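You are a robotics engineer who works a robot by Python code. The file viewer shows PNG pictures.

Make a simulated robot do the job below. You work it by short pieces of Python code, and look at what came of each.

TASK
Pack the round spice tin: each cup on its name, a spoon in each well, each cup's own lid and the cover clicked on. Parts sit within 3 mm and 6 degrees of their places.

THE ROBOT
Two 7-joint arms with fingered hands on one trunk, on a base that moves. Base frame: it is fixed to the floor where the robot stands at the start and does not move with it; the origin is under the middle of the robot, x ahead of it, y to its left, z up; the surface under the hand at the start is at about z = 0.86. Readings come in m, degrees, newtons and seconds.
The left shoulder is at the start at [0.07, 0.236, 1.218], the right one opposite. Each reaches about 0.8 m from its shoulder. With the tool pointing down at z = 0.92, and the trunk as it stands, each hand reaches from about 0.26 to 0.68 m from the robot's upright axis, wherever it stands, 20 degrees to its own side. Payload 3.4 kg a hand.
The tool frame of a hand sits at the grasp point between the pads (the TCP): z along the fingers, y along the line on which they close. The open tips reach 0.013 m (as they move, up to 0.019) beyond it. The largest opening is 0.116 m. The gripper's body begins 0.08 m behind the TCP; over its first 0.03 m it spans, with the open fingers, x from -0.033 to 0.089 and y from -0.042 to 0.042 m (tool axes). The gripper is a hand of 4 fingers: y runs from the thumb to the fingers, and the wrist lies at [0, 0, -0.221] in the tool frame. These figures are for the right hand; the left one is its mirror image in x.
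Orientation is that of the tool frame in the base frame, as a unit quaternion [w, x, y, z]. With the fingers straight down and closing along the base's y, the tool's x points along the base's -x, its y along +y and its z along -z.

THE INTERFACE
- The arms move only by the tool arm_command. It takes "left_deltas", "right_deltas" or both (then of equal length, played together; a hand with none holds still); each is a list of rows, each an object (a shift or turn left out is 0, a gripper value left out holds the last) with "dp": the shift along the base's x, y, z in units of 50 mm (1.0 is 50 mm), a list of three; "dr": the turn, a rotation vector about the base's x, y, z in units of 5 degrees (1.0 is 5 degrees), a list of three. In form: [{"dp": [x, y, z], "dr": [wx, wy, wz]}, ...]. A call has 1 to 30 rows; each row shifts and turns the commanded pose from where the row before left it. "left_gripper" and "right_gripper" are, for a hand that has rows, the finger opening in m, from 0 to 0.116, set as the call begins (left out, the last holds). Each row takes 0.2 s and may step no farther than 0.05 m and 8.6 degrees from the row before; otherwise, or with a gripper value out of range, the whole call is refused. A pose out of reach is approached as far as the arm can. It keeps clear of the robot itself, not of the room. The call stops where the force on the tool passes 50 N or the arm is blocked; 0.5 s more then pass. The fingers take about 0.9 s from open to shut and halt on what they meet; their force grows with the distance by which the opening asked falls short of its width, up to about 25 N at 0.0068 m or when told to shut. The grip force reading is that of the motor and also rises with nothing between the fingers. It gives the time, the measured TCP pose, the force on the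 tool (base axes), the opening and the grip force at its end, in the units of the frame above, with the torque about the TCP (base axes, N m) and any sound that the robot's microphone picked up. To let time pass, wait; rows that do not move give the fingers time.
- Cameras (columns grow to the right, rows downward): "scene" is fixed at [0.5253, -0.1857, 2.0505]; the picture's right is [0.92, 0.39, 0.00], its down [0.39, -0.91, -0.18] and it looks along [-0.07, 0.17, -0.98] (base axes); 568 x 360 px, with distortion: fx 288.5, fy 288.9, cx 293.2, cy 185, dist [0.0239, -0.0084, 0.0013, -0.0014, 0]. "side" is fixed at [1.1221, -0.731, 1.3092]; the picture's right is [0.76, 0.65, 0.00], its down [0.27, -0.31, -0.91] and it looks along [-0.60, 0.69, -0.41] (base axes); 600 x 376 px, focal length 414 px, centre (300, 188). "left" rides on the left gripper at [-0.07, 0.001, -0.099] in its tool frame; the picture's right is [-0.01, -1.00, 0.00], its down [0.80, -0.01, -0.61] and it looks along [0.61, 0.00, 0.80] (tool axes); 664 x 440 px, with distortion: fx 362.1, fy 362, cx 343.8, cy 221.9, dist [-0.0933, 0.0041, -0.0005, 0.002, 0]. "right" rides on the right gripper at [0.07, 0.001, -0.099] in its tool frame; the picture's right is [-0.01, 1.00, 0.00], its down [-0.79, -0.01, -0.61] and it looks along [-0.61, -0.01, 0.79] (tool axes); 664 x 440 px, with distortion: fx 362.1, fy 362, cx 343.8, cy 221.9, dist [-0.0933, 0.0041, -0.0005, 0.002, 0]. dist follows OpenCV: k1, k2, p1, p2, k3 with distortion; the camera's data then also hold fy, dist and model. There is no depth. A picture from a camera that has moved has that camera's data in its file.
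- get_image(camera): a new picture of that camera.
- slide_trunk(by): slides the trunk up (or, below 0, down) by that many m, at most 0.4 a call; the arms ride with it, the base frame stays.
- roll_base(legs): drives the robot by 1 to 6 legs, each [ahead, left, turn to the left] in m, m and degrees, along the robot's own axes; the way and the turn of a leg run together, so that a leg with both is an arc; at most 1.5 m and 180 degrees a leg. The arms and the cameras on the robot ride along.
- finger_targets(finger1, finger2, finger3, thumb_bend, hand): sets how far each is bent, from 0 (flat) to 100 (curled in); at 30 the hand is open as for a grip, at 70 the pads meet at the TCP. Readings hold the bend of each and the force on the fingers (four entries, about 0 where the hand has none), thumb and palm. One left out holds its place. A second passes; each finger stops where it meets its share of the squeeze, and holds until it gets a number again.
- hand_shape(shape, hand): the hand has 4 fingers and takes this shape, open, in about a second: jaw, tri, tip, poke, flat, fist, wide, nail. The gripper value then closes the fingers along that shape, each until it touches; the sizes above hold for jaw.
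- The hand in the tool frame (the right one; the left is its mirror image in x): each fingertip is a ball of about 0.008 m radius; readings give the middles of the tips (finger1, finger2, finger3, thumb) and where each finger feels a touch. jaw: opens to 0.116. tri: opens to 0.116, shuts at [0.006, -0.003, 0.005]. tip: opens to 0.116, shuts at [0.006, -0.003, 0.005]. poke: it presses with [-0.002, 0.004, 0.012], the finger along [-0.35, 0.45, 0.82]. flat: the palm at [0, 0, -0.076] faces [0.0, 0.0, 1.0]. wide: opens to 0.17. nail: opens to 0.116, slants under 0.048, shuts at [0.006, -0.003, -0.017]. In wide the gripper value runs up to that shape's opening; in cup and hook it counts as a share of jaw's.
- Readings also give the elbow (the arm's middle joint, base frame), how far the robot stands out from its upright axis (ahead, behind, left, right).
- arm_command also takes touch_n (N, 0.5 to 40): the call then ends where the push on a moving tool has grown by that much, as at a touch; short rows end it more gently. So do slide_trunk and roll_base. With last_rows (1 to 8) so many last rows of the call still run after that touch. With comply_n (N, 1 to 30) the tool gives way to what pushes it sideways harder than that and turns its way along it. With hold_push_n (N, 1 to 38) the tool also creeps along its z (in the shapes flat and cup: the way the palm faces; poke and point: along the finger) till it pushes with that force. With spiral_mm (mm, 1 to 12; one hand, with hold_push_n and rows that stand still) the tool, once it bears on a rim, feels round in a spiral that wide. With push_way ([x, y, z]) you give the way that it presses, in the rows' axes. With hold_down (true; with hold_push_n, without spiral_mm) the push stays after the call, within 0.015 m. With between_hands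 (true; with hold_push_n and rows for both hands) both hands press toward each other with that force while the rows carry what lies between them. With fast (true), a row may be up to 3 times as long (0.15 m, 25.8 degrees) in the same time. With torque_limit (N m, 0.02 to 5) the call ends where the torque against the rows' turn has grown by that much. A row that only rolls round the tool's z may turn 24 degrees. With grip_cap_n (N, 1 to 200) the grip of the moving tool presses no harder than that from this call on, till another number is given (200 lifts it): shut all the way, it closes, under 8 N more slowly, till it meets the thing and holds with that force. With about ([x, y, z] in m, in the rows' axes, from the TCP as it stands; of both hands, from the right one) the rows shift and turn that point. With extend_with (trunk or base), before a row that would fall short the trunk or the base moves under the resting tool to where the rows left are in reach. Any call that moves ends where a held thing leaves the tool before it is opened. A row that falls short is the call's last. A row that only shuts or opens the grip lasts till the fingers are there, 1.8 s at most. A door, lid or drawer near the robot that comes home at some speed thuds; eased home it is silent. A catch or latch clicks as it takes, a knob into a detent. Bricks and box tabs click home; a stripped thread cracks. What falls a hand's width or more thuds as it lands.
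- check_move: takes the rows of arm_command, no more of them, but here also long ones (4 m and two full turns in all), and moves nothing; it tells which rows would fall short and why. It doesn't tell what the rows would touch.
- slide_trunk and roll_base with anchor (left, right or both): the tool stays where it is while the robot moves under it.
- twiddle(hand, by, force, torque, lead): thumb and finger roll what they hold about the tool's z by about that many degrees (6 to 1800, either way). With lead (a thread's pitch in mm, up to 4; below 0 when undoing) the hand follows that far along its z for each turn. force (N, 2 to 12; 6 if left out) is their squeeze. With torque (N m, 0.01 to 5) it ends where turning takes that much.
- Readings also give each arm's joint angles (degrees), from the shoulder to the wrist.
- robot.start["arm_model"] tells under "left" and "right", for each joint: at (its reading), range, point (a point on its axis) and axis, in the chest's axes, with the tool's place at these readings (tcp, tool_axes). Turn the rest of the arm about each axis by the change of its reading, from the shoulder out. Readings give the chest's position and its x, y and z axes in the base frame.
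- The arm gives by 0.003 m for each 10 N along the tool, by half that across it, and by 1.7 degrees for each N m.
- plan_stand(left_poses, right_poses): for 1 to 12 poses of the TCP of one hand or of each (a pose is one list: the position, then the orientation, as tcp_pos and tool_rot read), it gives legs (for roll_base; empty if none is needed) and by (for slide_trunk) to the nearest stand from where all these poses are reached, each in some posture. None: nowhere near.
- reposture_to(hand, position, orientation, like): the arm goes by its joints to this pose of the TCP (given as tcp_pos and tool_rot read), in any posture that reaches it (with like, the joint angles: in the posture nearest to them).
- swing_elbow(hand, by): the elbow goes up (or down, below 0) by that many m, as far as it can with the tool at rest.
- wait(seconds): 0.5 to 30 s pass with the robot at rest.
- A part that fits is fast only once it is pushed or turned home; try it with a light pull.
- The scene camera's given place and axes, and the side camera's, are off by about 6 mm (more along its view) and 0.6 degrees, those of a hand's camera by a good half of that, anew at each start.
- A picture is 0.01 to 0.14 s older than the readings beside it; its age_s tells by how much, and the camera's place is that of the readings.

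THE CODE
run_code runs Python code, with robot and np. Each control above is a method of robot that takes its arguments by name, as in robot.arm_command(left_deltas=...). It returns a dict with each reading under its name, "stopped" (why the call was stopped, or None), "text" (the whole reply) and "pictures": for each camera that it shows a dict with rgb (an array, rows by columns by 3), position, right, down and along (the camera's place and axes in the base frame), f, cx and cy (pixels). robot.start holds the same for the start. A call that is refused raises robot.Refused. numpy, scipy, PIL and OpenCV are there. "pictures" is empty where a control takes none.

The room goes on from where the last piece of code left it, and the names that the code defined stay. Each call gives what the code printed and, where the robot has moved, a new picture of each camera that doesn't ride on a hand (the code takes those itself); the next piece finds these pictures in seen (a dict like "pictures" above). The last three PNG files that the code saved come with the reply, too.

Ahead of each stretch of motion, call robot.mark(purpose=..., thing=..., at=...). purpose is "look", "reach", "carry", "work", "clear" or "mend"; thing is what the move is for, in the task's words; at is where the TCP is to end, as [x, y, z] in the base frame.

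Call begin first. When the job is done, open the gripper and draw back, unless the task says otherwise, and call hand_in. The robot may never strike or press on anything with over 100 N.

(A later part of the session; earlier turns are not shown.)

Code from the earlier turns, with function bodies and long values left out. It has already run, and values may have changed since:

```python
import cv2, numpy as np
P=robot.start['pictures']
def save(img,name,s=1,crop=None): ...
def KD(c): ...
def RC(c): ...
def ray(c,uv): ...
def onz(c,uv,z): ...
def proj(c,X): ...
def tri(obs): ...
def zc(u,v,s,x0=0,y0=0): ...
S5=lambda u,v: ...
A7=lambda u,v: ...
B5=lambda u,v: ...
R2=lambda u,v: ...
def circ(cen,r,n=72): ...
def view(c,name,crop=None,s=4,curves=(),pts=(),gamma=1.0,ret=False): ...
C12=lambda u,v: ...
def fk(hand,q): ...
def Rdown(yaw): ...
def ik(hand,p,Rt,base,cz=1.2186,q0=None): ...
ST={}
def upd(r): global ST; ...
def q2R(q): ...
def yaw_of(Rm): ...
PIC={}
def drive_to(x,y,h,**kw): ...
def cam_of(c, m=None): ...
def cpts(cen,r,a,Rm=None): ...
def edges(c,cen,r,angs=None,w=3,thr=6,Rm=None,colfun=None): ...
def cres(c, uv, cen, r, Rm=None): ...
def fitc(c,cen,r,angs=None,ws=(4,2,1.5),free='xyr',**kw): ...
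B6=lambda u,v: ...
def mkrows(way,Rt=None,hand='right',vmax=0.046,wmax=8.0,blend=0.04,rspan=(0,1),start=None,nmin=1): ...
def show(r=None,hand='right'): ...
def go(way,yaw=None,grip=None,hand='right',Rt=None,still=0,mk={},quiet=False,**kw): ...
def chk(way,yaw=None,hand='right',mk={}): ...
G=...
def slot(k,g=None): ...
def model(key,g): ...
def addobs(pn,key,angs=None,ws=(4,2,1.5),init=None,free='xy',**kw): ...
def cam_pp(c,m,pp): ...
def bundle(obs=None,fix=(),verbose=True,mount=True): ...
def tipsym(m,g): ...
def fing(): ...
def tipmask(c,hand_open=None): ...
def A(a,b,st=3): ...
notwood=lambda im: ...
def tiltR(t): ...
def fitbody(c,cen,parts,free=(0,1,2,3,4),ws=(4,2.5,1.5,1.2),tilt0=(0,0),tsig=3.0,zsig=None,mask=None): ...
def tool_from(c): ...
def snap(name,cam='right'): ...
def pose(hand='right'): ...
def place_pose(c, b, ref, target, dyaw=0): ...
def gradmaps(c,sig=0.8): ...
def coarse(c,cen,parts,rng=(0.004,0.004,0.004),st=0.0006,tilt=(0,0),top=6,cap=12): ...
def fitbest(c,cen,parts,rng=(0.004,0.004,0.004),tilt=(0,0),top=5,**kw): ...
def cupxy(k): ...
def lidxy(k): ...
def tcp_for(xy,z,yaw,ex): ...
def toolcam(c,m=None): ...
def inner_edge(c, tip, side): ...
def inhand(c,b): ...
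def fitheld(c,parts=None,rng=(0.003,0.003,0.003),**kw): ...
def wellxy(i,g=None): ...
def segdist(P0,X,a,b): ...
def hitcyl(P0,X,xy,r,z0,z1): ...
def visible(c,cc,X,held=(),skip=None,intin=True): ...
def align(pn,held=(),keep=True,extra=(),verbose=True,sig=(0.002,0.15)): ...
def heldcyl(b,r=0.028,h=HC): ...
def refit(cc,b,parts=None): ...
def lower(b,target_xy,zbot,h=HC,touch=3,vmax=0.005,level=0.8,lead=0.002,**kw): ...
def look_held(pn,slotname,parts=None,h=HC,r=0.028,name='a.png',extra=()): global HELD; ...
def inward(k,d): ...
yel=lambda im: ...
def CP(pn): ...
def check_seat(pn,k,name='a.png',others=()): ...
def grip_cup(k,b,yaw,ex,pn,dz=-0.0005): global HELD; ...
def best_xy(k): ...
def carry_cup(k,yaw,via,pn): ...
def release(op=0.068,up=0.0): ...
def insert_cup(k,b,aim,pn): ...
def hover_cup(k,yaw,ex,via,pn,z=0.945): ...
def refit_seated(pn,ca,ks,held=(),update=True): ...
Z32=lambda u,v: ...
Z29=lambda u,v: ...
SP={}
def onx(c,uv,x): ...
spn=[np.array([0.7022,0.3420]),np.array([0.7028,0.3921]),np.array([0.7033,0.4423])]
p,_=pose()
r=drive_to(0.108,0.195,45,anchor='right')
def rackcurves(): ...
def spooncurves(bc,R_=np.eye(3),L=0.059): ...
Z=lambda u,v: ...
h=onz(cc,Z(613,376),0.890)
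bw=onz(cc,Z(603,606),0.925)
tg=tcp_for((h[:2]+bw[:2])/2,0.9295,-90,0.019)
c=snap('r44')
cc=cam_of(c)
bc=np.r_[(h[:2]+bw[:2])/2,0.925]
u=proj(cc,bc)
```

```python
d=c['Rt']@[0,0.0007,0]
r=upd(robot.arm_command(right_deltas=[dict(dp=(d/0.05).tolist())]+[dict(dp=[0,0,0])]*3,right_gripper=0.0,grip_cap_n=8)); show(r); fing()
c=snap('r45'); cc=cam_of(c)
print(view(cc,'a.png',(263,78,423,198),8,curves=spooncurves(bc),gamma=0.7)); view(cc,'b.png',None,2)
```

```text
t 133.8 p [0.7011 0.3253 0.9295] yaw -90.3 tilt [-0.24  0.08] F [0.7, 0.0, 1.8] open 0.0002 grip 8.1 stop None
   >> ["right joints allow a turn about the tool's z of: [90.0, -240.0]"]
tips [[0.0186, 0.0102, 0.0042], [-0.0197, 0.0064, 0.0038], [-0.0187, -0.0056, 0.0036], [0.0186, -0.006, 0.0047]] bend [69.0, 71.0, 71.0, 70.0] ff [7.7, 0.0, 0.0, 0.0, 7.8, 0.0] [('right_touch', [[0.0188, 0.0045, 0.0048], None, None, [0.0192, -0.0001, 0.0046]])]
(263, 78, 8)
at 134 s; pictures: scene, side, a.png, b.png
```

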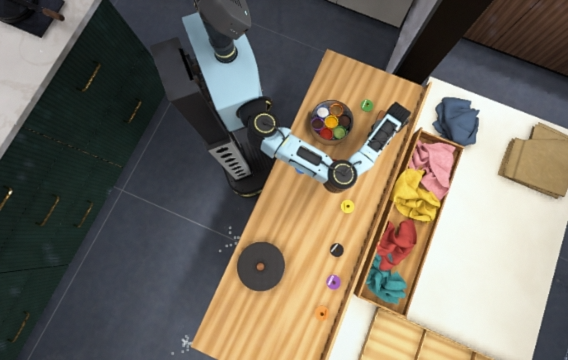

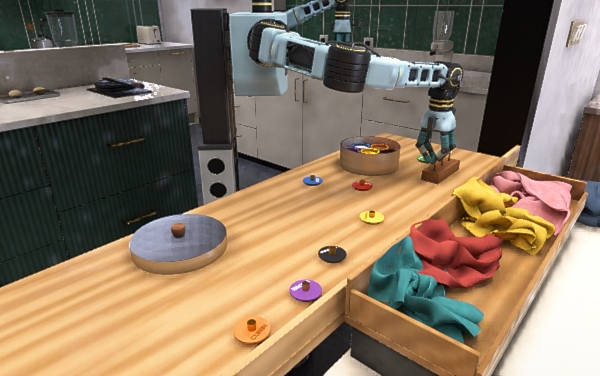

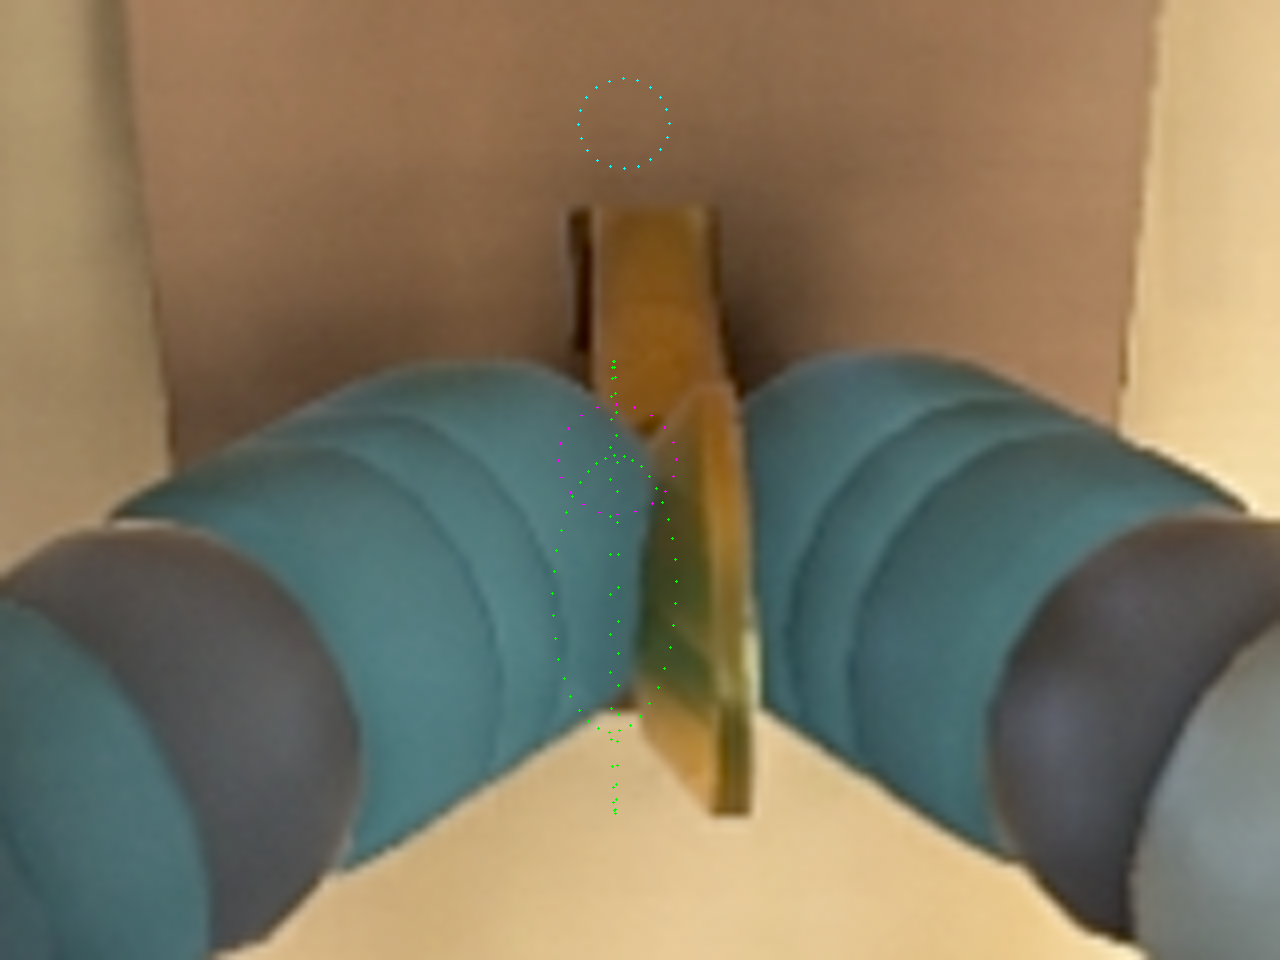

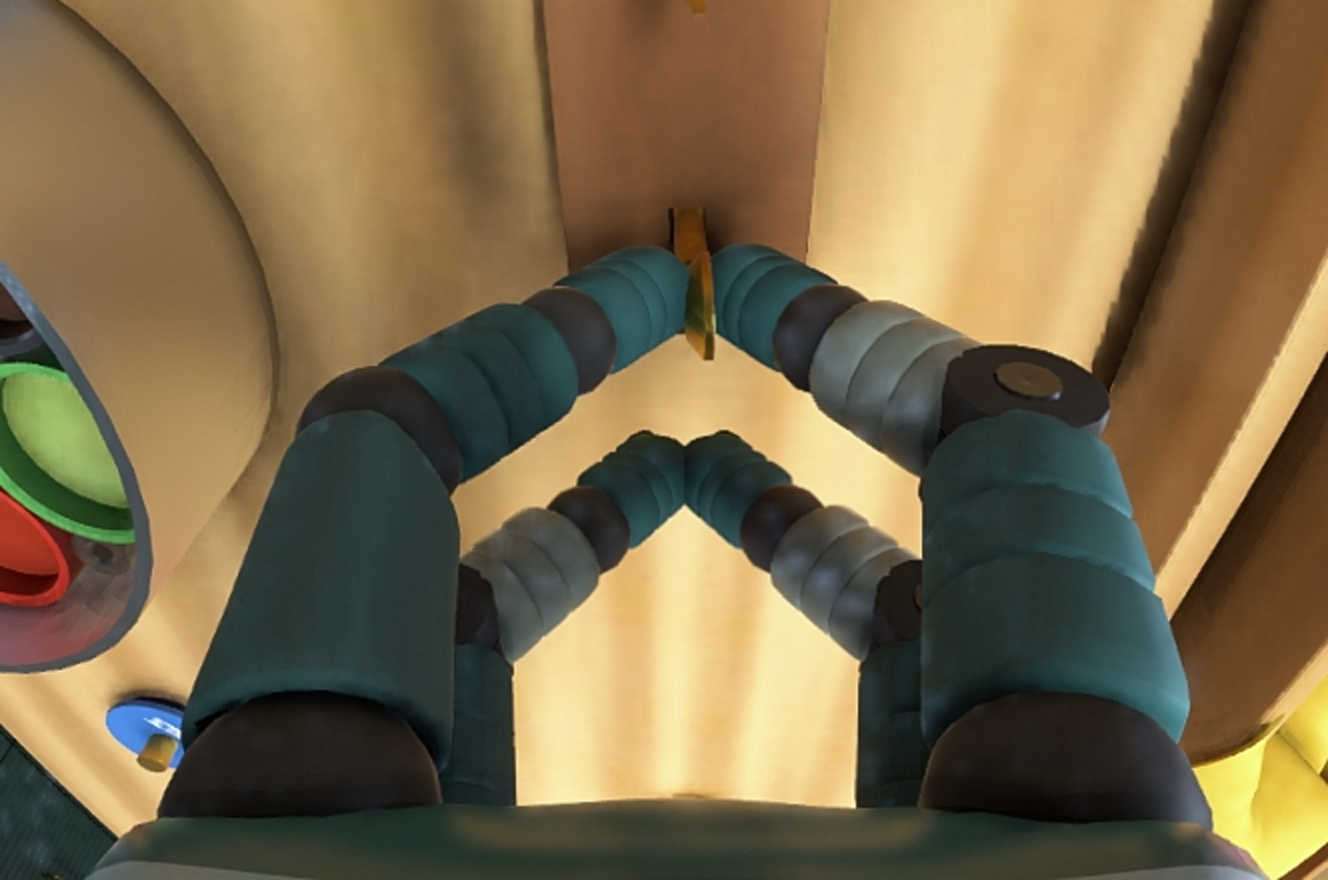

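```python
p,Rt=pose(); tg=np.r_[wellxy(0),1.0]-Rdown(-121)@[0.0185,0.001,0]
robot.mark(purpose='carry',thing='the first spoon',at=[tg[0],tg[1],0.93])
d=Rt@[0,-0.0012,0]
go([p+d+[0,0,0.012],p+d+[0,0,0.078],tg],-121,mk=dict(vmax=0.028,blend=0.03,rspan=(0.35,0.95))); fing()
c=snap('r46'); ca,E=align('r46')
wells=lambda:[circ(np.r_[wellxy(i),G['zwell']],r_,30) for i in range(3) for r_ in (0.0085,0.0045)]
view(ca,'a.png',None,2,curves=wells())
print(view(ca,'b.png',(283,50,403,190),8,curves=wells(),gamma=0.7))
```

```text
t 136.6 p [0.5284 0.3726 0.9972] yaw -120.8 tilt [ 0.21 -0.14] F [0.0, 0.0, 0.0] open 0.0002 grip 7.9 stop None
   >> ["right joints allow a turn about the tool's z of: [30.0, -310.0]"]
tips [[0.0186, 0.0102, 0.0042], [-0.0197, 0.0064, 0.0038], [-0.0187, -0.0056, 0.0036], [0.0186, -0.006, 0.0047]] bend [69.0, 71.0, 71.0, 70.0] ff [8.3, 0.1, 0.0, 0.0, 8.3, 0.0] [('right_touch', [[0.0183, 0.0052, 0.0049], None, None, [0.0187, -0.0005, 0.005]])]
r46 align mm [-1.58  0.19  1.04] deg [-0.03 -0.02 -0.09] [('tin', 118, 120, 0.01), ('yellow', 15, 15, -0.07), ('purple', 25, 25, -0.05), ('blue', 10, 10, -0.25), ('orange', 38, 42, 0.01), ('black', 29, 33, -0.07), ('green', 24, 24, 0.08), ('red', 23, 27, -0.15)]
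(283, 50, 8)
at 137 s; pictures: scene, side, a.png, b.png
```

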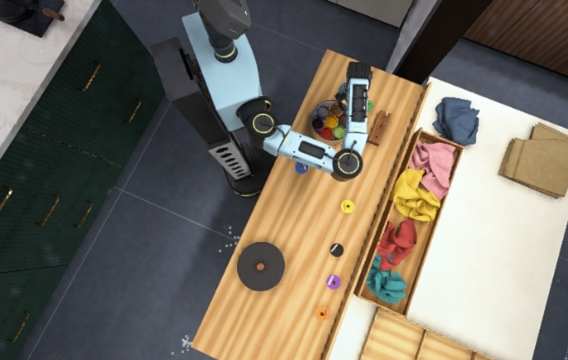

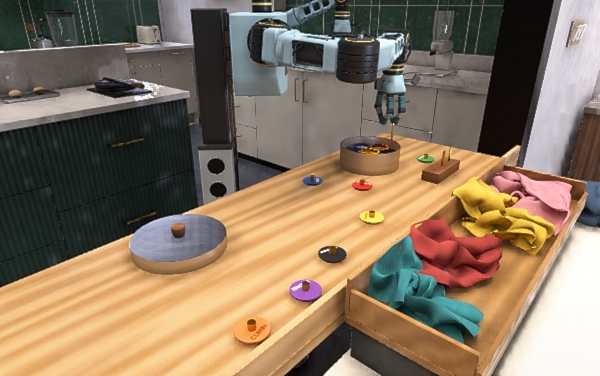

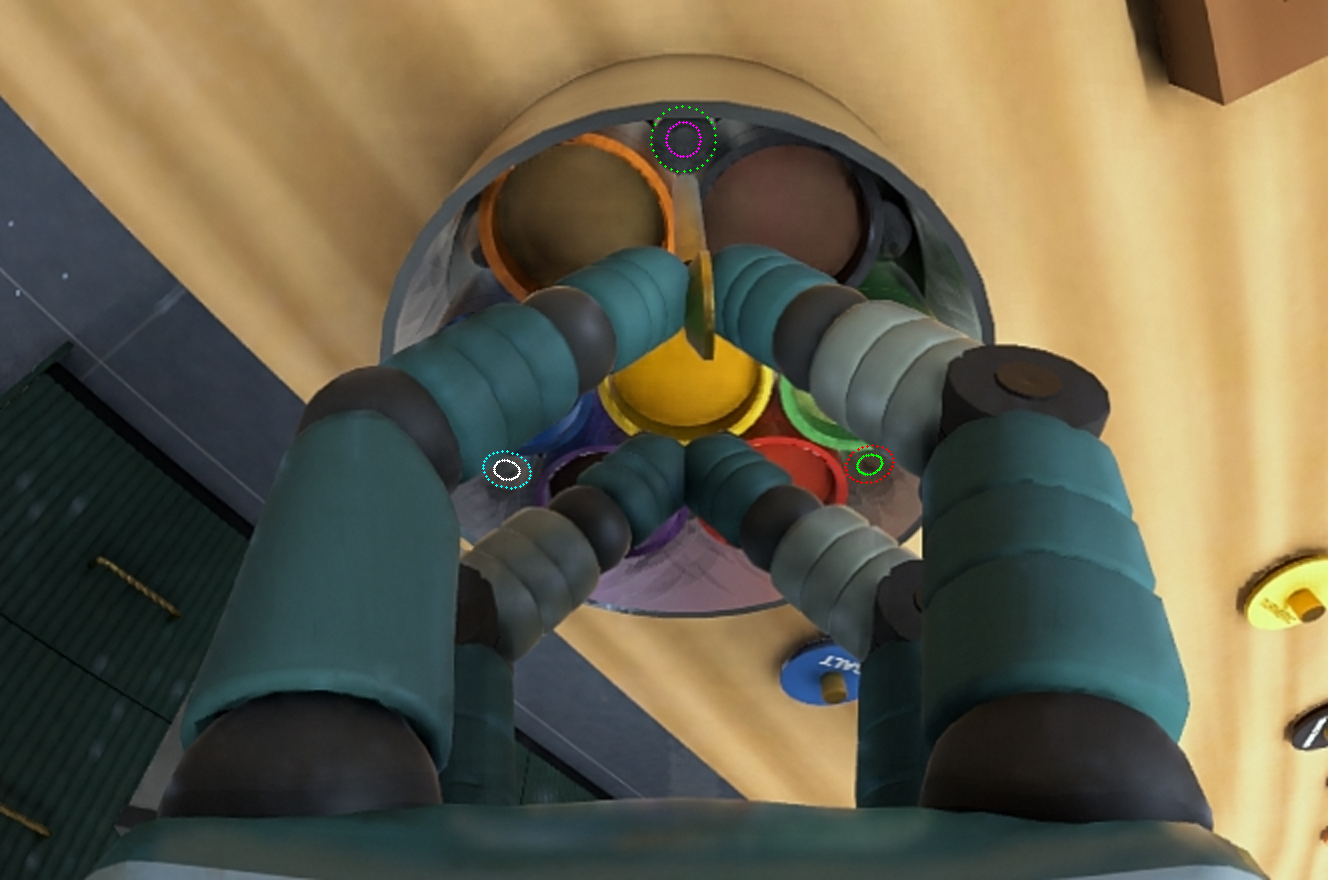

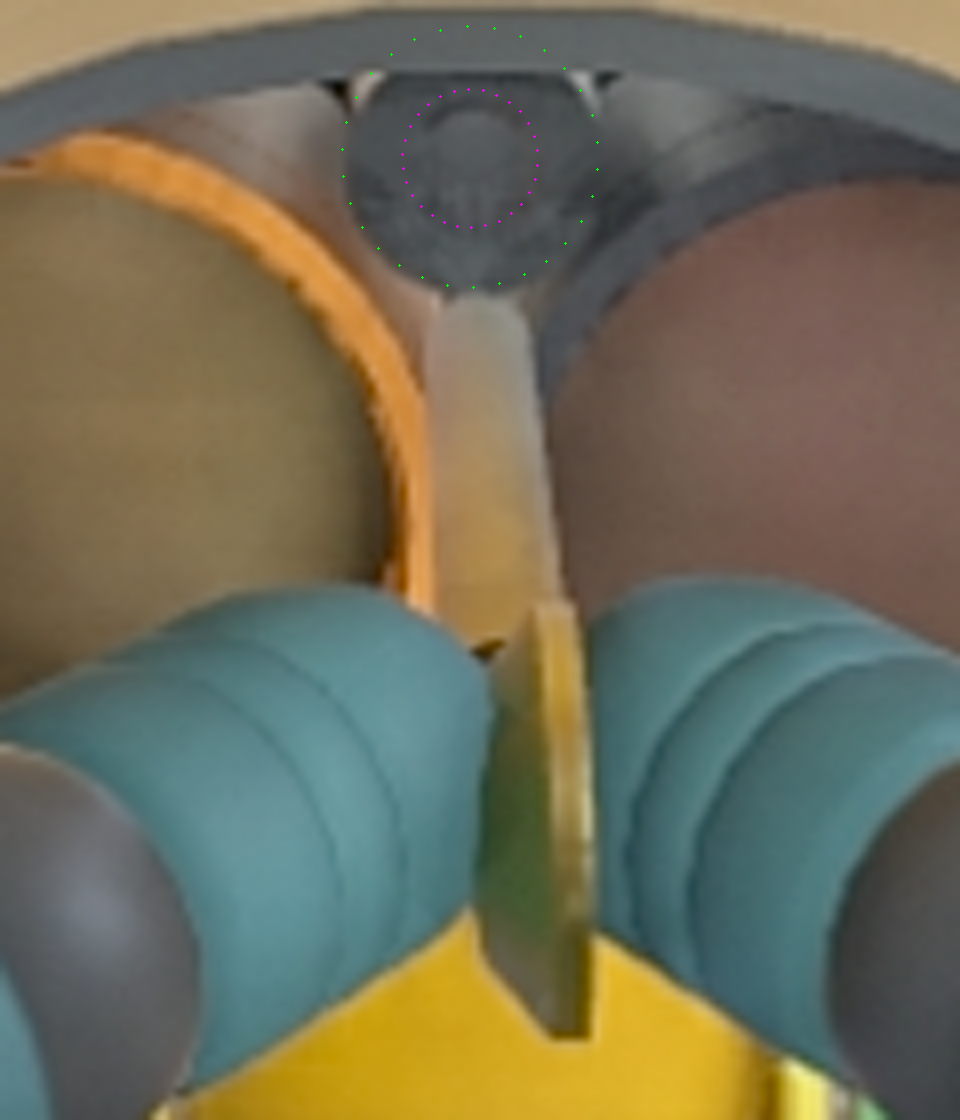

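```python
c=PIC['r46']; tc=toolcam(c); Z=lambda u,v:zc(u,v,8,283,50)
for L_ in (0.054,0.058,0.062,0.066):
    t=onz(tc,Z(477,343),L_); w=np.linalg.norm(onz(tc,Z(425,350),L_)-onz(tc,Z(530,350),L_)); print(L_,t,'dia %.2f'%(w*1e3))
print('neck',onz(tc,[Z(435,610),Z(562,590)],0.022),'bowl',onz(tc,[Z(555,603),Z(572,1038)],0.004))
s=snap('s46','side')
# side camera correction from the tin's rim and the rack
x,uv,q=fitc(s,[G['tx']-0.006,G['ty'],G['ztin']-0.006],G['rtin'],ws=(3,2,1.5),free='xy'); print(x,q)
u=proj(s,[0.538,0.388,0.95]); print(u,view(s,'a.png',(u[0]-60,u[1]-30,u[0]+70,u[1]+50),10))
s0=P['side']; d=np.abs(s['rgb'].astype(int)-PIC['s3']['rgb'].astype(int)).astype(np.uint8); save(np.clip(d*3.,0,255).astype(np.uint8),'b.png',10,(int(u[0]-60),int(u[1]-30),int(u[0]+70),int(u[1]+50)))
```

```text
0.054 [0.0212 0.001  0.054 ] dia 5.65
0.058 [0.0199 0.001  0.058 ] dia 5.79
0.062 [0.0186 0.001  0.062 ] dia 5.94
0.066 [0.0174 0.001  0.066 ] dia 6.08
neck [[ 0.0193 -0.0009  0.022 ]
 [ 0.0202  0.0048  0.022 ]] bowl [[0.027  0.004  0.004 ]
 [0.0076 0.0048 0.004 ]]
[0.4965 0.3181 0.9213 0.0902] (61, 0.27)
[394.0404 132.4288] (334, 102, 10)
at 137 s; pictures: a.png, b.png
```

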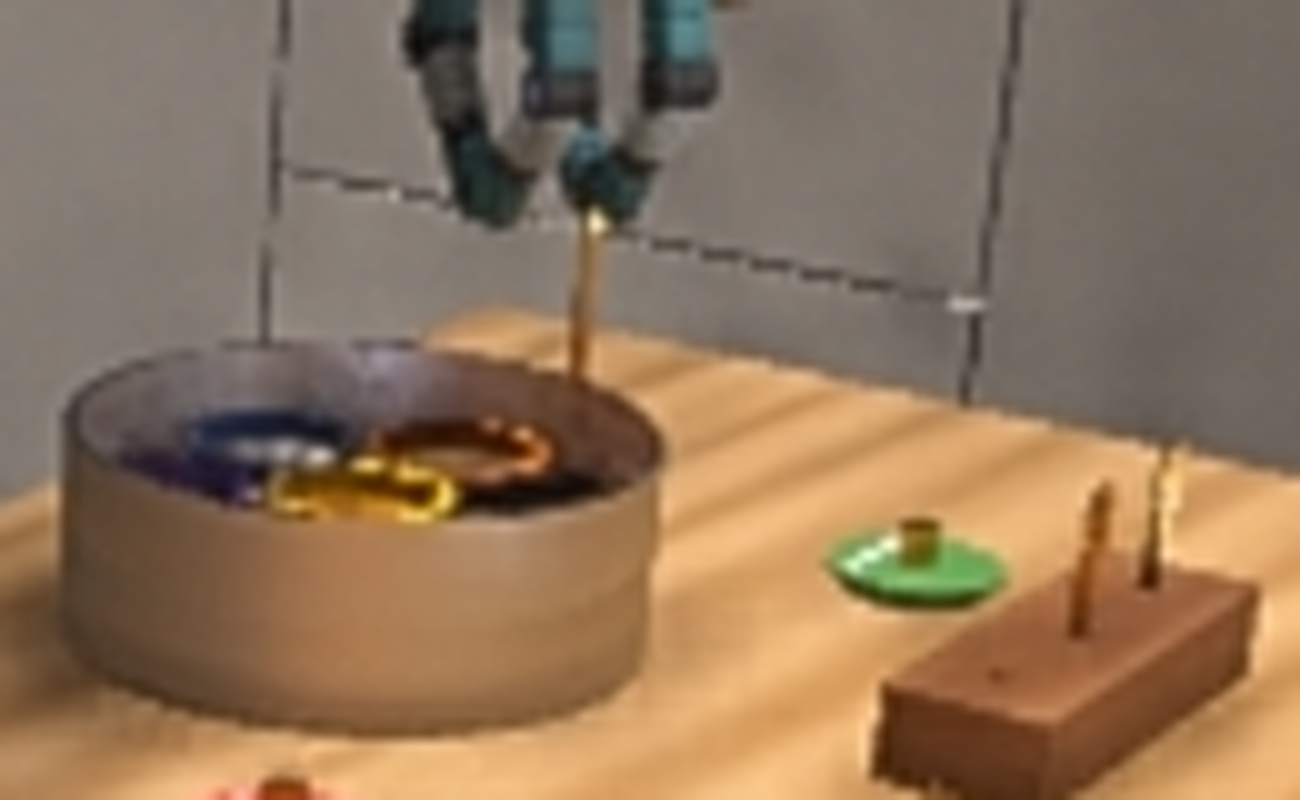

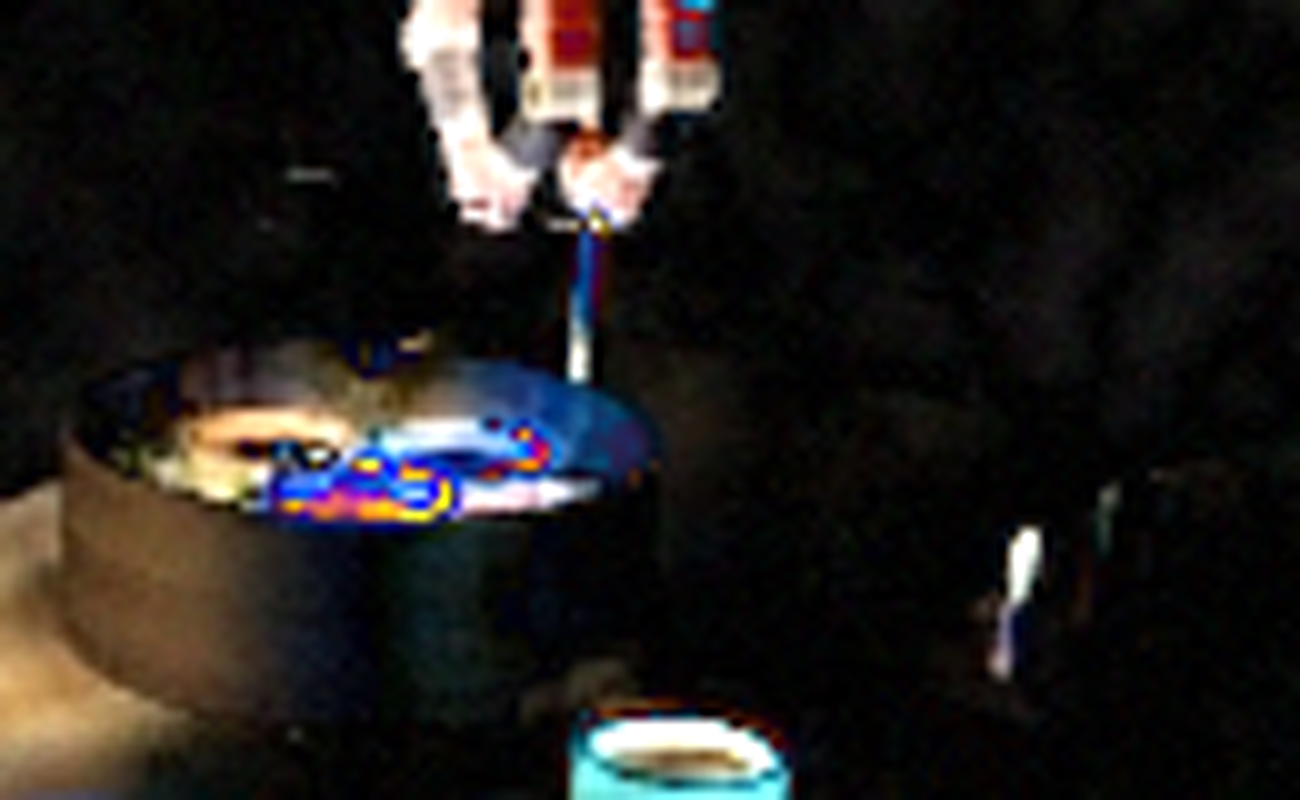

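```python
def tool2al(c,ca,v):
    tc=toolcam(c); M=RC(ca)@RC(tc).T
    return np.array(ca['position'])+M@(np.array(v)-tc['position']),M
def spoon_body(c,ca,tip,top):
    T,M=tool2al(c,ca,tip); U,_=tool2al(c,ca,top); ax=(U-T)/np.linalg.norm(U-T); tilt=np.array([-ax[1],ax[0]])
    return dict(top=T,R=tiltR(tilt),tilt=tilt)
TIP=np.array([0.0183,0.0010,0.063]); TOP=np.array([0.0174,0.0024,0.005])
b=spoon_body(c,ca,TIP,TOP); print(b['top'],np.degrees(b['tilt']),wellxy(0))
# well's own centre in this picture
print('well seen',onz(ca,Z(471,161),G['zwell']))
r=lower(b,wellxy(0),G['zwell']+0.003,h=0,touch=2,level=0.8,lead=0.006)
c=snap('r47'); ca,E=align('r47'); b=spoon_body(c,ca,TIP,TOP); print(b['top'],np.degrees(b['tilt']),'err',(b['top'][:2]-wellxy(0))*1e3)
print(view(ca,'b.png',(293,50,393,150),10,curves=wells()+[circ(b['top'],0.003,30)],gamma=0.6))
```

```text
[0.5372 0.3872 0.9368] [1.2743 0.4865] [0.5377 0.3885]
well seen [0.5377 0.3884 0.9022]
shift [ -0.    2.7 -31.3] tilt 1.36
t 138.9 p [0.5271 0.3768 0.9657] yaw -120.9 tilt [ 0.69 -1.45] F [0.1, 0.3, -0.2] open 0.0002 grip 7.8 stop None
   >> ["right joints allow a turn about the tool's z of: [30.0, -310.0]"]
r47 align mm [-1.32 -0.73  0.65] deg [-0.05 -0.01 -0.14] [('tin', 121, 121, -0.01), ('yellow', 37, 38, -0.02), ('purple', 44, 46, -0.04), ('blue', 9, 9, -0.28), ('orange', 17, 17, 0.07), ('black', 21, 23, 0.17), ('green', 14, 16, 0.04), ('red', 39, 39, -0.1)]
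[0.5372 0.3895 0.9049] [0.1457 0.1284] err [-0.4836  0.9682]
(293, 50, 10)
at 139 s; pictures: scene, side, b.png
```

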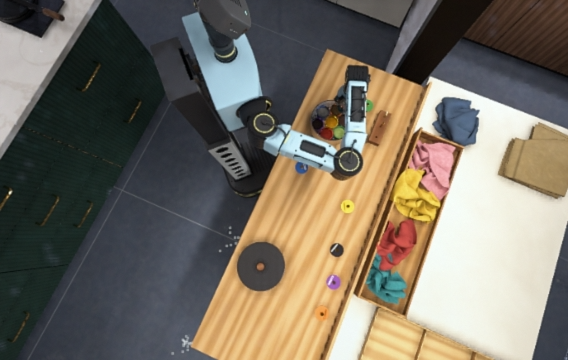

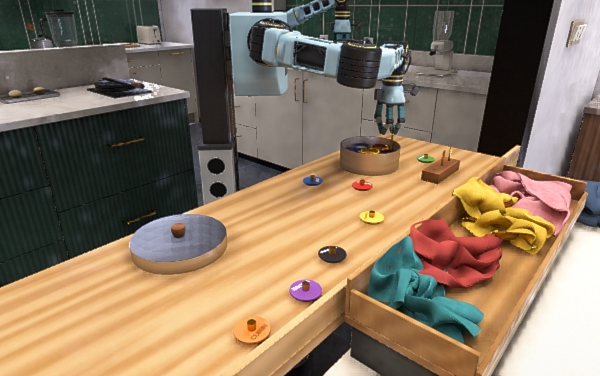

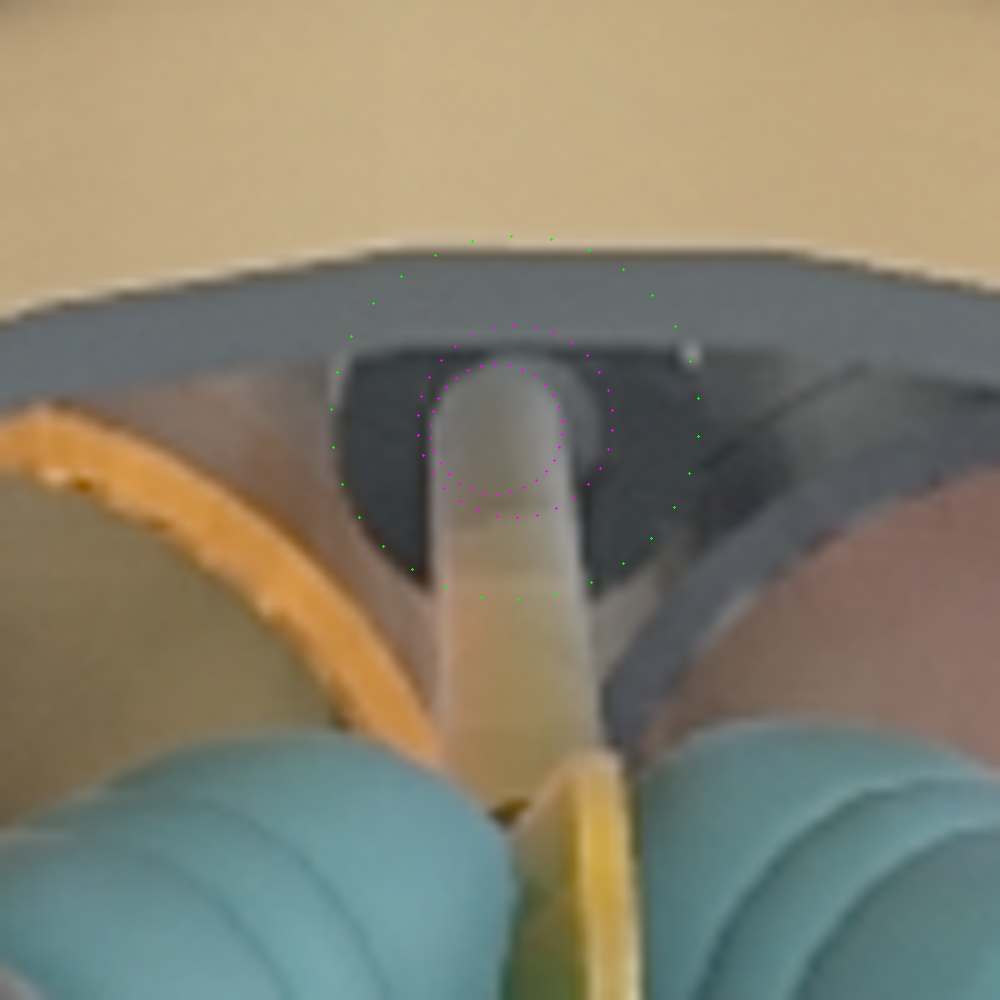

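```python
r=lower(b,wellxy(0),G['zfloor']-0.002,h=0,touch=2.5,level=0.8,lead=0.001)
c=snap('r48'); ca,E=align('r48'); b=spoon_body(c,ca,TIP,TOP); print(b['top'],np.degrees(b['tilt']),'err',(b['top'][:2]-wellxy(0))*1e3); fing()
view(ca,'a.png',None,2,curves=wells())
print(view(ca,'b.png',(283,70,403,190),8,curves=wells(),gamma=0.6))
```

```text
shift [  0.5  -1.  -40.7] tilt 0.19
t 141.7 p [0.5283 0.3772 0.9306] yaw -120.9 tilt [ 0.63 -1.35] F [0.0, -0.9, 1.8] open 0.0002 grip 8.2 stop stopped in row 11 (right hand): the force on the tool changed by as much as was asked; the commanded pose now lies on the row's line, as far along as the tool got
   >> ["right joints allow a turn about the tool's z of: [30.0, -310.0]", "stopped in row 11 (right hand): the force on the tool changed by as much as was asked; the commanded pose now lies on the row's line, as far along as the tool got"]
r48 align mm [0.24 0.35 1.28] deg [-0.01 -0.04 -0.07] [('tin', 64, 67, -0.1), ('yellow', 27, 27, -0.01), ('purple', 65, 72, -0.08), ('orange', 14, 15, -0.38), ('black', 20, 23, -0.11), ('green', 6, 6, 0.01), ('red', 59, 61, -0.02)]
[0.5373 0.3895 0.868 ] [0.1959 0.0805] err [-0.4458  0.9271]
tips [[0.0186, 0.0102, 0.0042], [-0.0197, 0.0064, 0.0038], [-0.0187, -0.0056, 0.0036], [0.0185, -0.0056, 0.0049]] bend [69.0, 71.0, 71.0, 70.0] ff [8.8, 0.0, 0.0, 0.0, 8.3, 0.0] [('right_touch', [[0.0185, 0.0047, 0.0053], None, None, [0.0193, -0.0008, 0.005]])]
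(283, 70, 8)
at 142 s; pictures: scene, side, a.png, b.png
```

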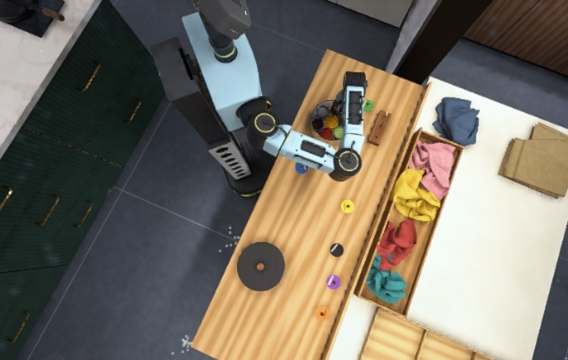

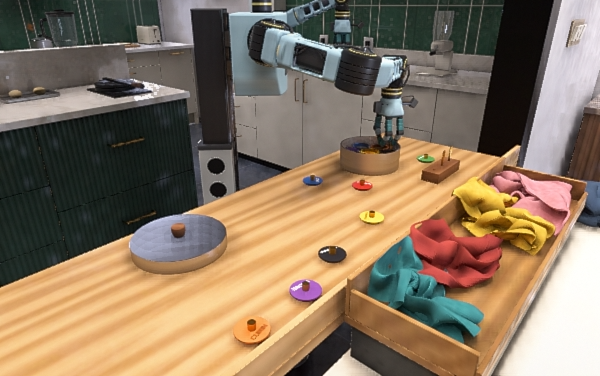

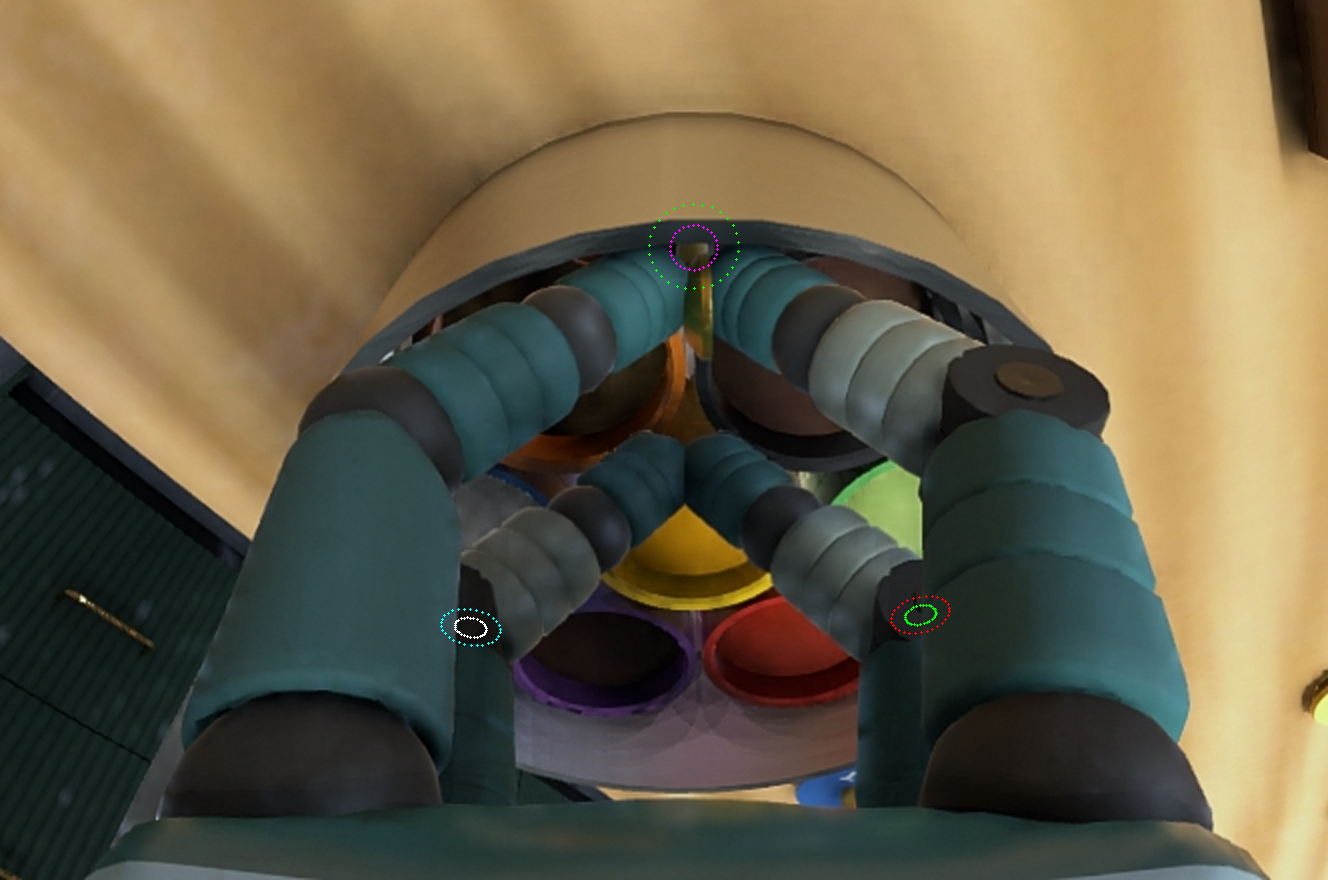

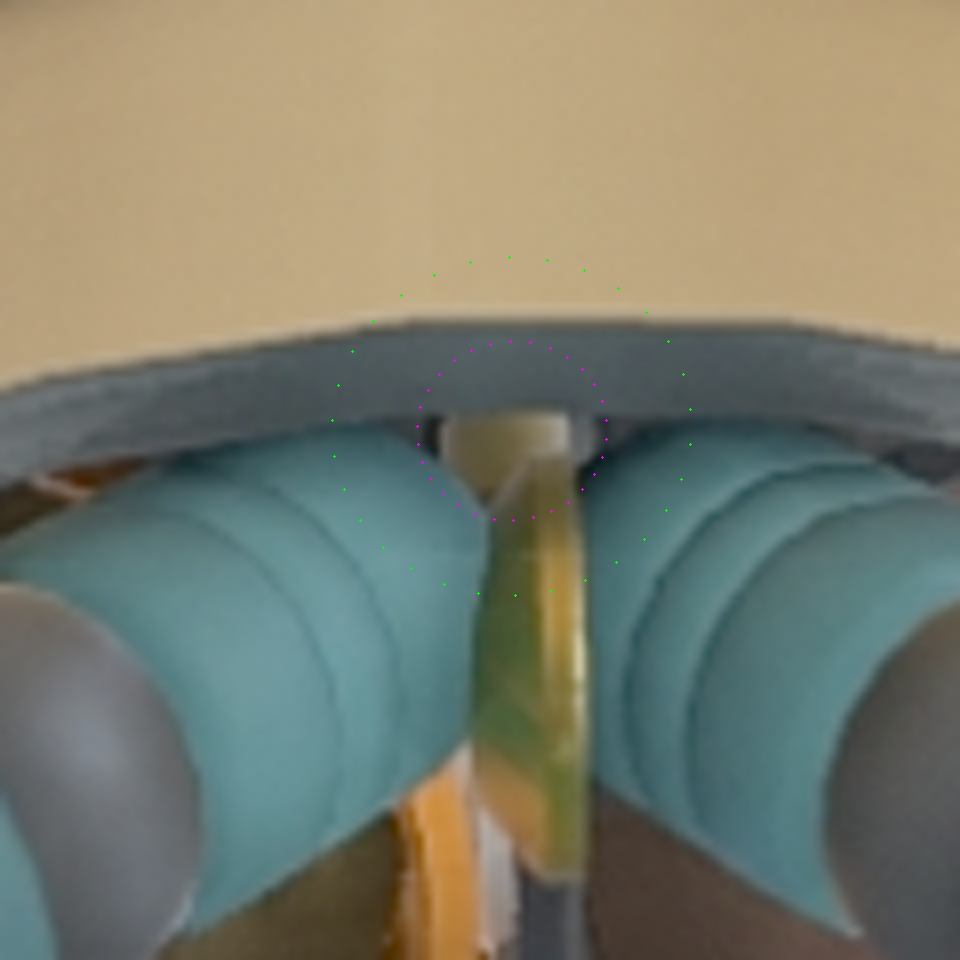

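```python
robot.mark(purpose='clear',thing='the first spoon',at=(pose()[0]+[0,0,0.04]).tolist())
release(0.018)
c=snap('r49'); ca,E=align('r49',keep=False); view(ca,'c.png',(283,70,403,190),6,curves=wells(),gamma=0.6)
spn[1]=np.array([0.7014,0.3930])
p,_=pose(); tg=tcp_for(spn[1],0.965,-90,0.019)
robot.mark(purpose='reach',thing='the second spoon',at=[tg[0],tg[1],0.93])
go([p+[0,0,0.045],tg],-90,mk=dict(vmax=0.035,blend=0.02,rspan=(0.25,0.95)))
c=snap('r50'); cc=cam_of(c)
u=proj(cc,np.r_[spn[1],0.925]); print(view(cc,'b.png',(u[0]-70,u[1]-70,u[0]+70,u[1]+50),9,curves=rackcurves()+spooncurves(np.r_[spn[1],0.925])))
```

```text
t 143.1 p [0.5285 0.3767 0.9301] yaw -120.9 tilt [ 0.69 -1.45] F [0.8, -1.5, 0.6] open 0.0186 grip 0.0 stop None
r49 align mm [-0.05 -1.3   0.8 ] deg [-0.02  0.02 -0.09] [('tin', 51, 53, -0.07), ('yellow', 53, 53, -0.01), ('purple', 83, 86, -0.08), ('orange', 31, 32, -0.29), ('black', 17, 23, -0.09), ('red', 74, 76, -0.02)]
t 145.2 p [0.7036 0.3735 0.9672] yaw -90.2 tilt [ 0.08 -0.24] F [0.4, -0.6, -0.1] open 0.0183 grip 0.1 stop None
   >> ["right joints allow a turn about the tool's z of: [90.0, -240.0]"]
(267, 38, 9)
at 145 s; pictures: scene, side, c.png, b.png
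```

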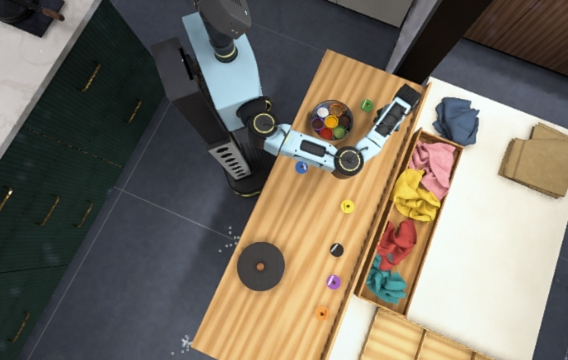

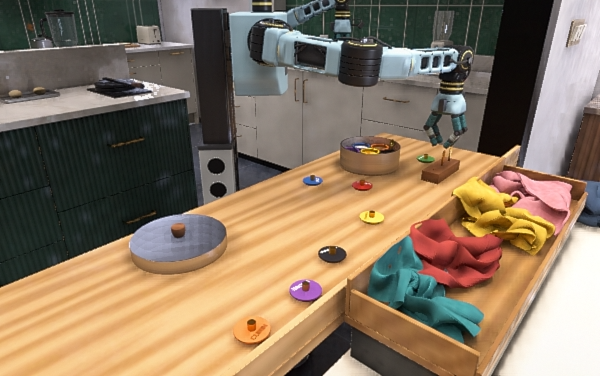

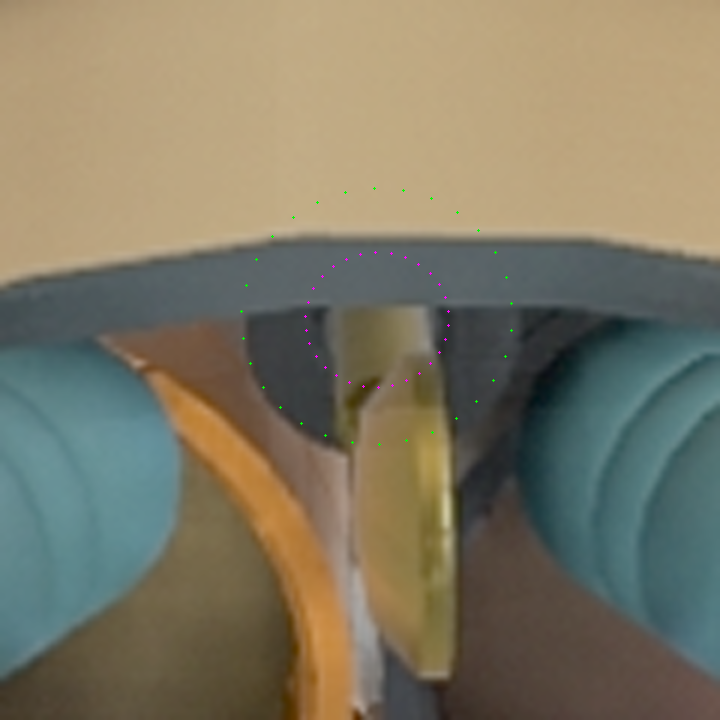

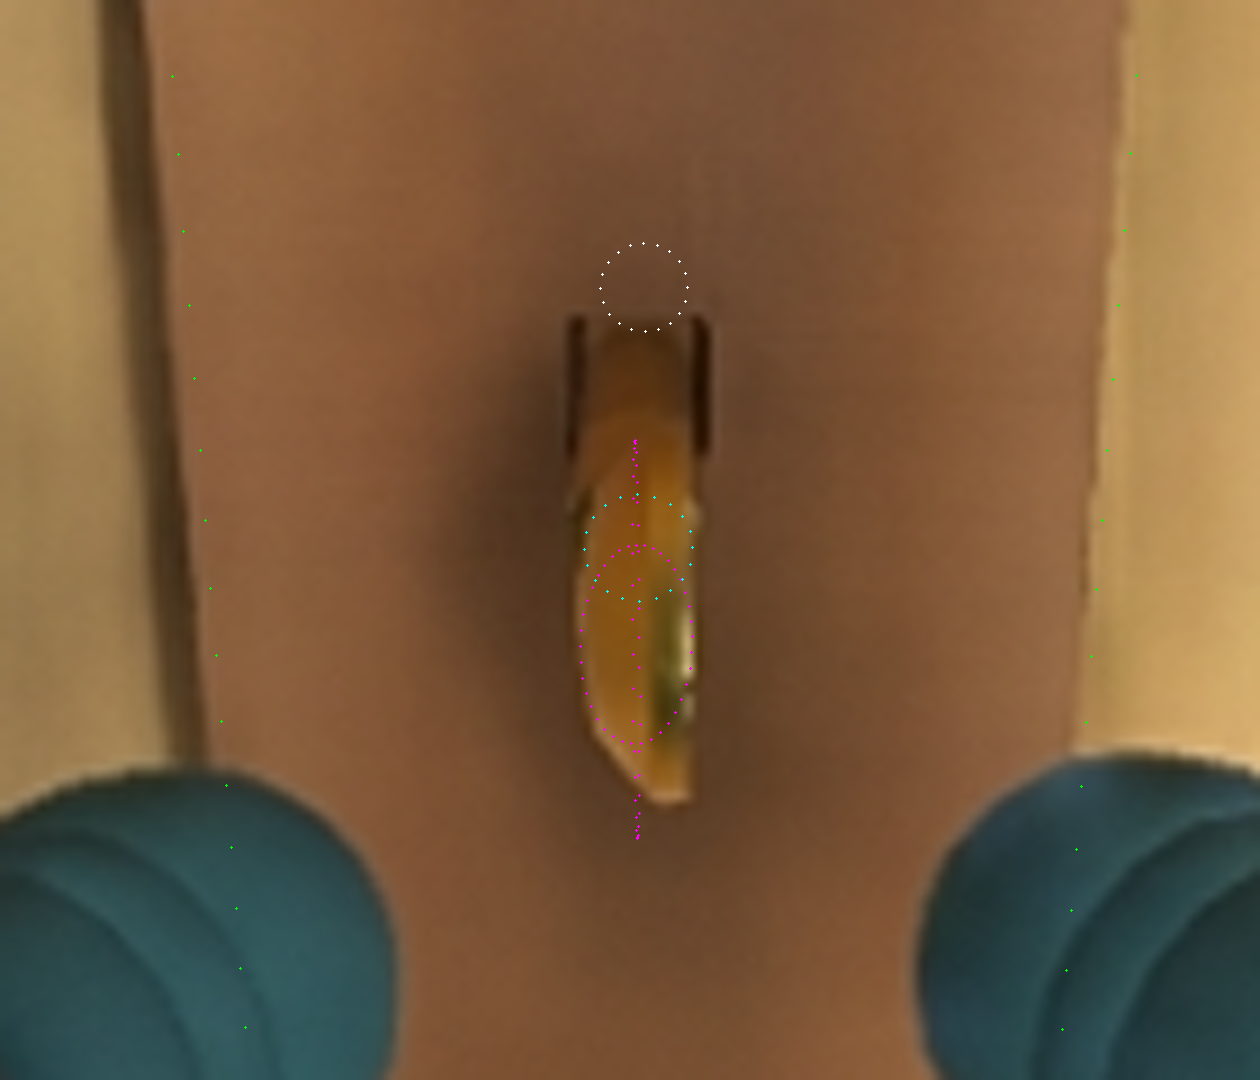

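```python
def grip_spoon(h,yaw,pn):
    tg=np.r_[h[:2],0.9295]-Rdown(yaw)@[0.019,0.0015,0]
    go([tg+[0,0,0.022],tg],yaw,mk=dict(vmax=0.012,blend=0.006))
    c=snap(pn); cc=cam_of(c); bc=np.r_[h[:2],0.925]; e=c['Rt'].T@(bc-c['tcp']); print('in tool',e)
    u=proj(cc,bc); view(cc,'c.png',(263,78,423,198),5,curves=spooncurves(bc))
    d=e-[0.019,0.0018,0.0045]; assert np.linalg.norm(d)<0.004
    d=c['Rt']@(d*0.6)
    r=upd(robot.arm_command(right_deltas=[dict(dp=(d/0.05).tolist())]+[dict(dp=[0,0,0])]*3,right_gripper=0.0,grip_cap_n=8)); show(); fing()
    c=snap(pn+'g'); view(cam_of(c),'a.png',(263,78,423,198),5,gamma=0.7)
    f=ST['right_finger forces']; assert f[0]>3 and f[4]>3
def carry_spoon(i,yaw,name,pn,via=()):
    p,Rt=pose(); tg=np.r_[wellxy(i),1.0]-Rdown(yaw)@[0.0185,0.001,0]
    robot.mark(purpose='carry',thing=name,at=[tg[0],tg[1],0.93])
    d=Rt@[0,-0.0005,0]; way=[p+d+[0,0,0.012],p+d+[0,0,0.082]]+list(via)+[tg]; mk=dict(vmax=0.032,blend=0.03,rspan=(0.25,0.95))
    t=robot.check_move(right_deltas=mkrows(way,Rdown(yaw),**mk)[:30])['text']
    if not t.startswith('every row'): print(t); raise RuntimeError('reach')
    go(way,yaw,mk=mk); fing()
    c=snap(pn); ca,E=align(pn)
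    print(view(ca,'b.png',(283,50,403,190),8,curves=wells(),gamma=0.7)); return c,ca
Z=lambda u,v:zc(u,v,9,267,38)
h=onz(cc,Z(638,386),0.890); print(h)
grip_spoon(h,-90,'r51')
c,ca=carry_spoon(1,-1,'the second spoon','r52',via=[[0.52,0.345,1.012]])
```

```text
[0.7012 0.3941 0.89  ]
t 146.8 p [0.7002 0.3739 0.9297] yaw -90.1 tilt [0.   0.16] F [0.1, -0.3, 0.0] open 0.0183 grip 0.1 stop None
   >> ["right joints allow a turn about the tool's z of: [90.0, -240.0]"]
in tool [0.0199 0.0011 0.0051]
t 148.8 p [0.7008 0.3732 0.9274] yaw -90.2 tilt [0.   0.16] F [0.2, -0.7, 1.0] open 0.0016 grip 7.8 stop None
tips [[0.0192, 0.008, 0.0055], [-0.0191, 0.0059, 0.003], [-0.0188, -0.0061, 0.003], [0.0185, -0.0088, 0.003]] bend [70.0, 71.0, 71.0, 69.0] ff [7.6, 0.1, 0.1, 0.0, 7.4, 0.0] [('right_touch', [[0.0192, 0.0035, 0.0054], None, None, [0.0195, -0.0018, 0.0033]])]
t 153.7 p [0.4424 0.3249 1.    ] yaw -0.8 tilt [-0.12 -0.11] F [0.2, 0.0, -0.6] open 0.0016 grip 8.3 stop None
   >> ["right joints allow a turn about the tool's z of: [130.0, -200.0]"]
tips [[0.0192, 0.008, 0.0055], [-0.0191, 0.0059, 0.003], [-0.0188, -0.0061, 0.003], [0.0185, -0.0088, 0.003]] bend [70.0, 71.0, 71.0, 69.0] ff [7.5, 0.1, 0.0, 0.0, 7.5, 0.0] [('right_touch', [[0.019, 0.0031, 0.0051], None, None, [0.0183, -0.002, 0.0044]])]
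r52 align mm [0.18 0.27 1.37] deg [-0.06 -0.01 -0.04] [('tin', 121, 121, 0.02), ('yellow', 16, 16, 0.11), ('purple', 37, 38, -0.1), ('blue', 35, 41, -0.09), ('orange', 14, 14, -0.19), ('black', 27, 28, 0.19), ('green', 23, 23, -0.11), ('red', 20, 23, 0.02)]
(283, 50, 8)
at 154 s; pictures: scene, side, c.png, a.png, b.png
```

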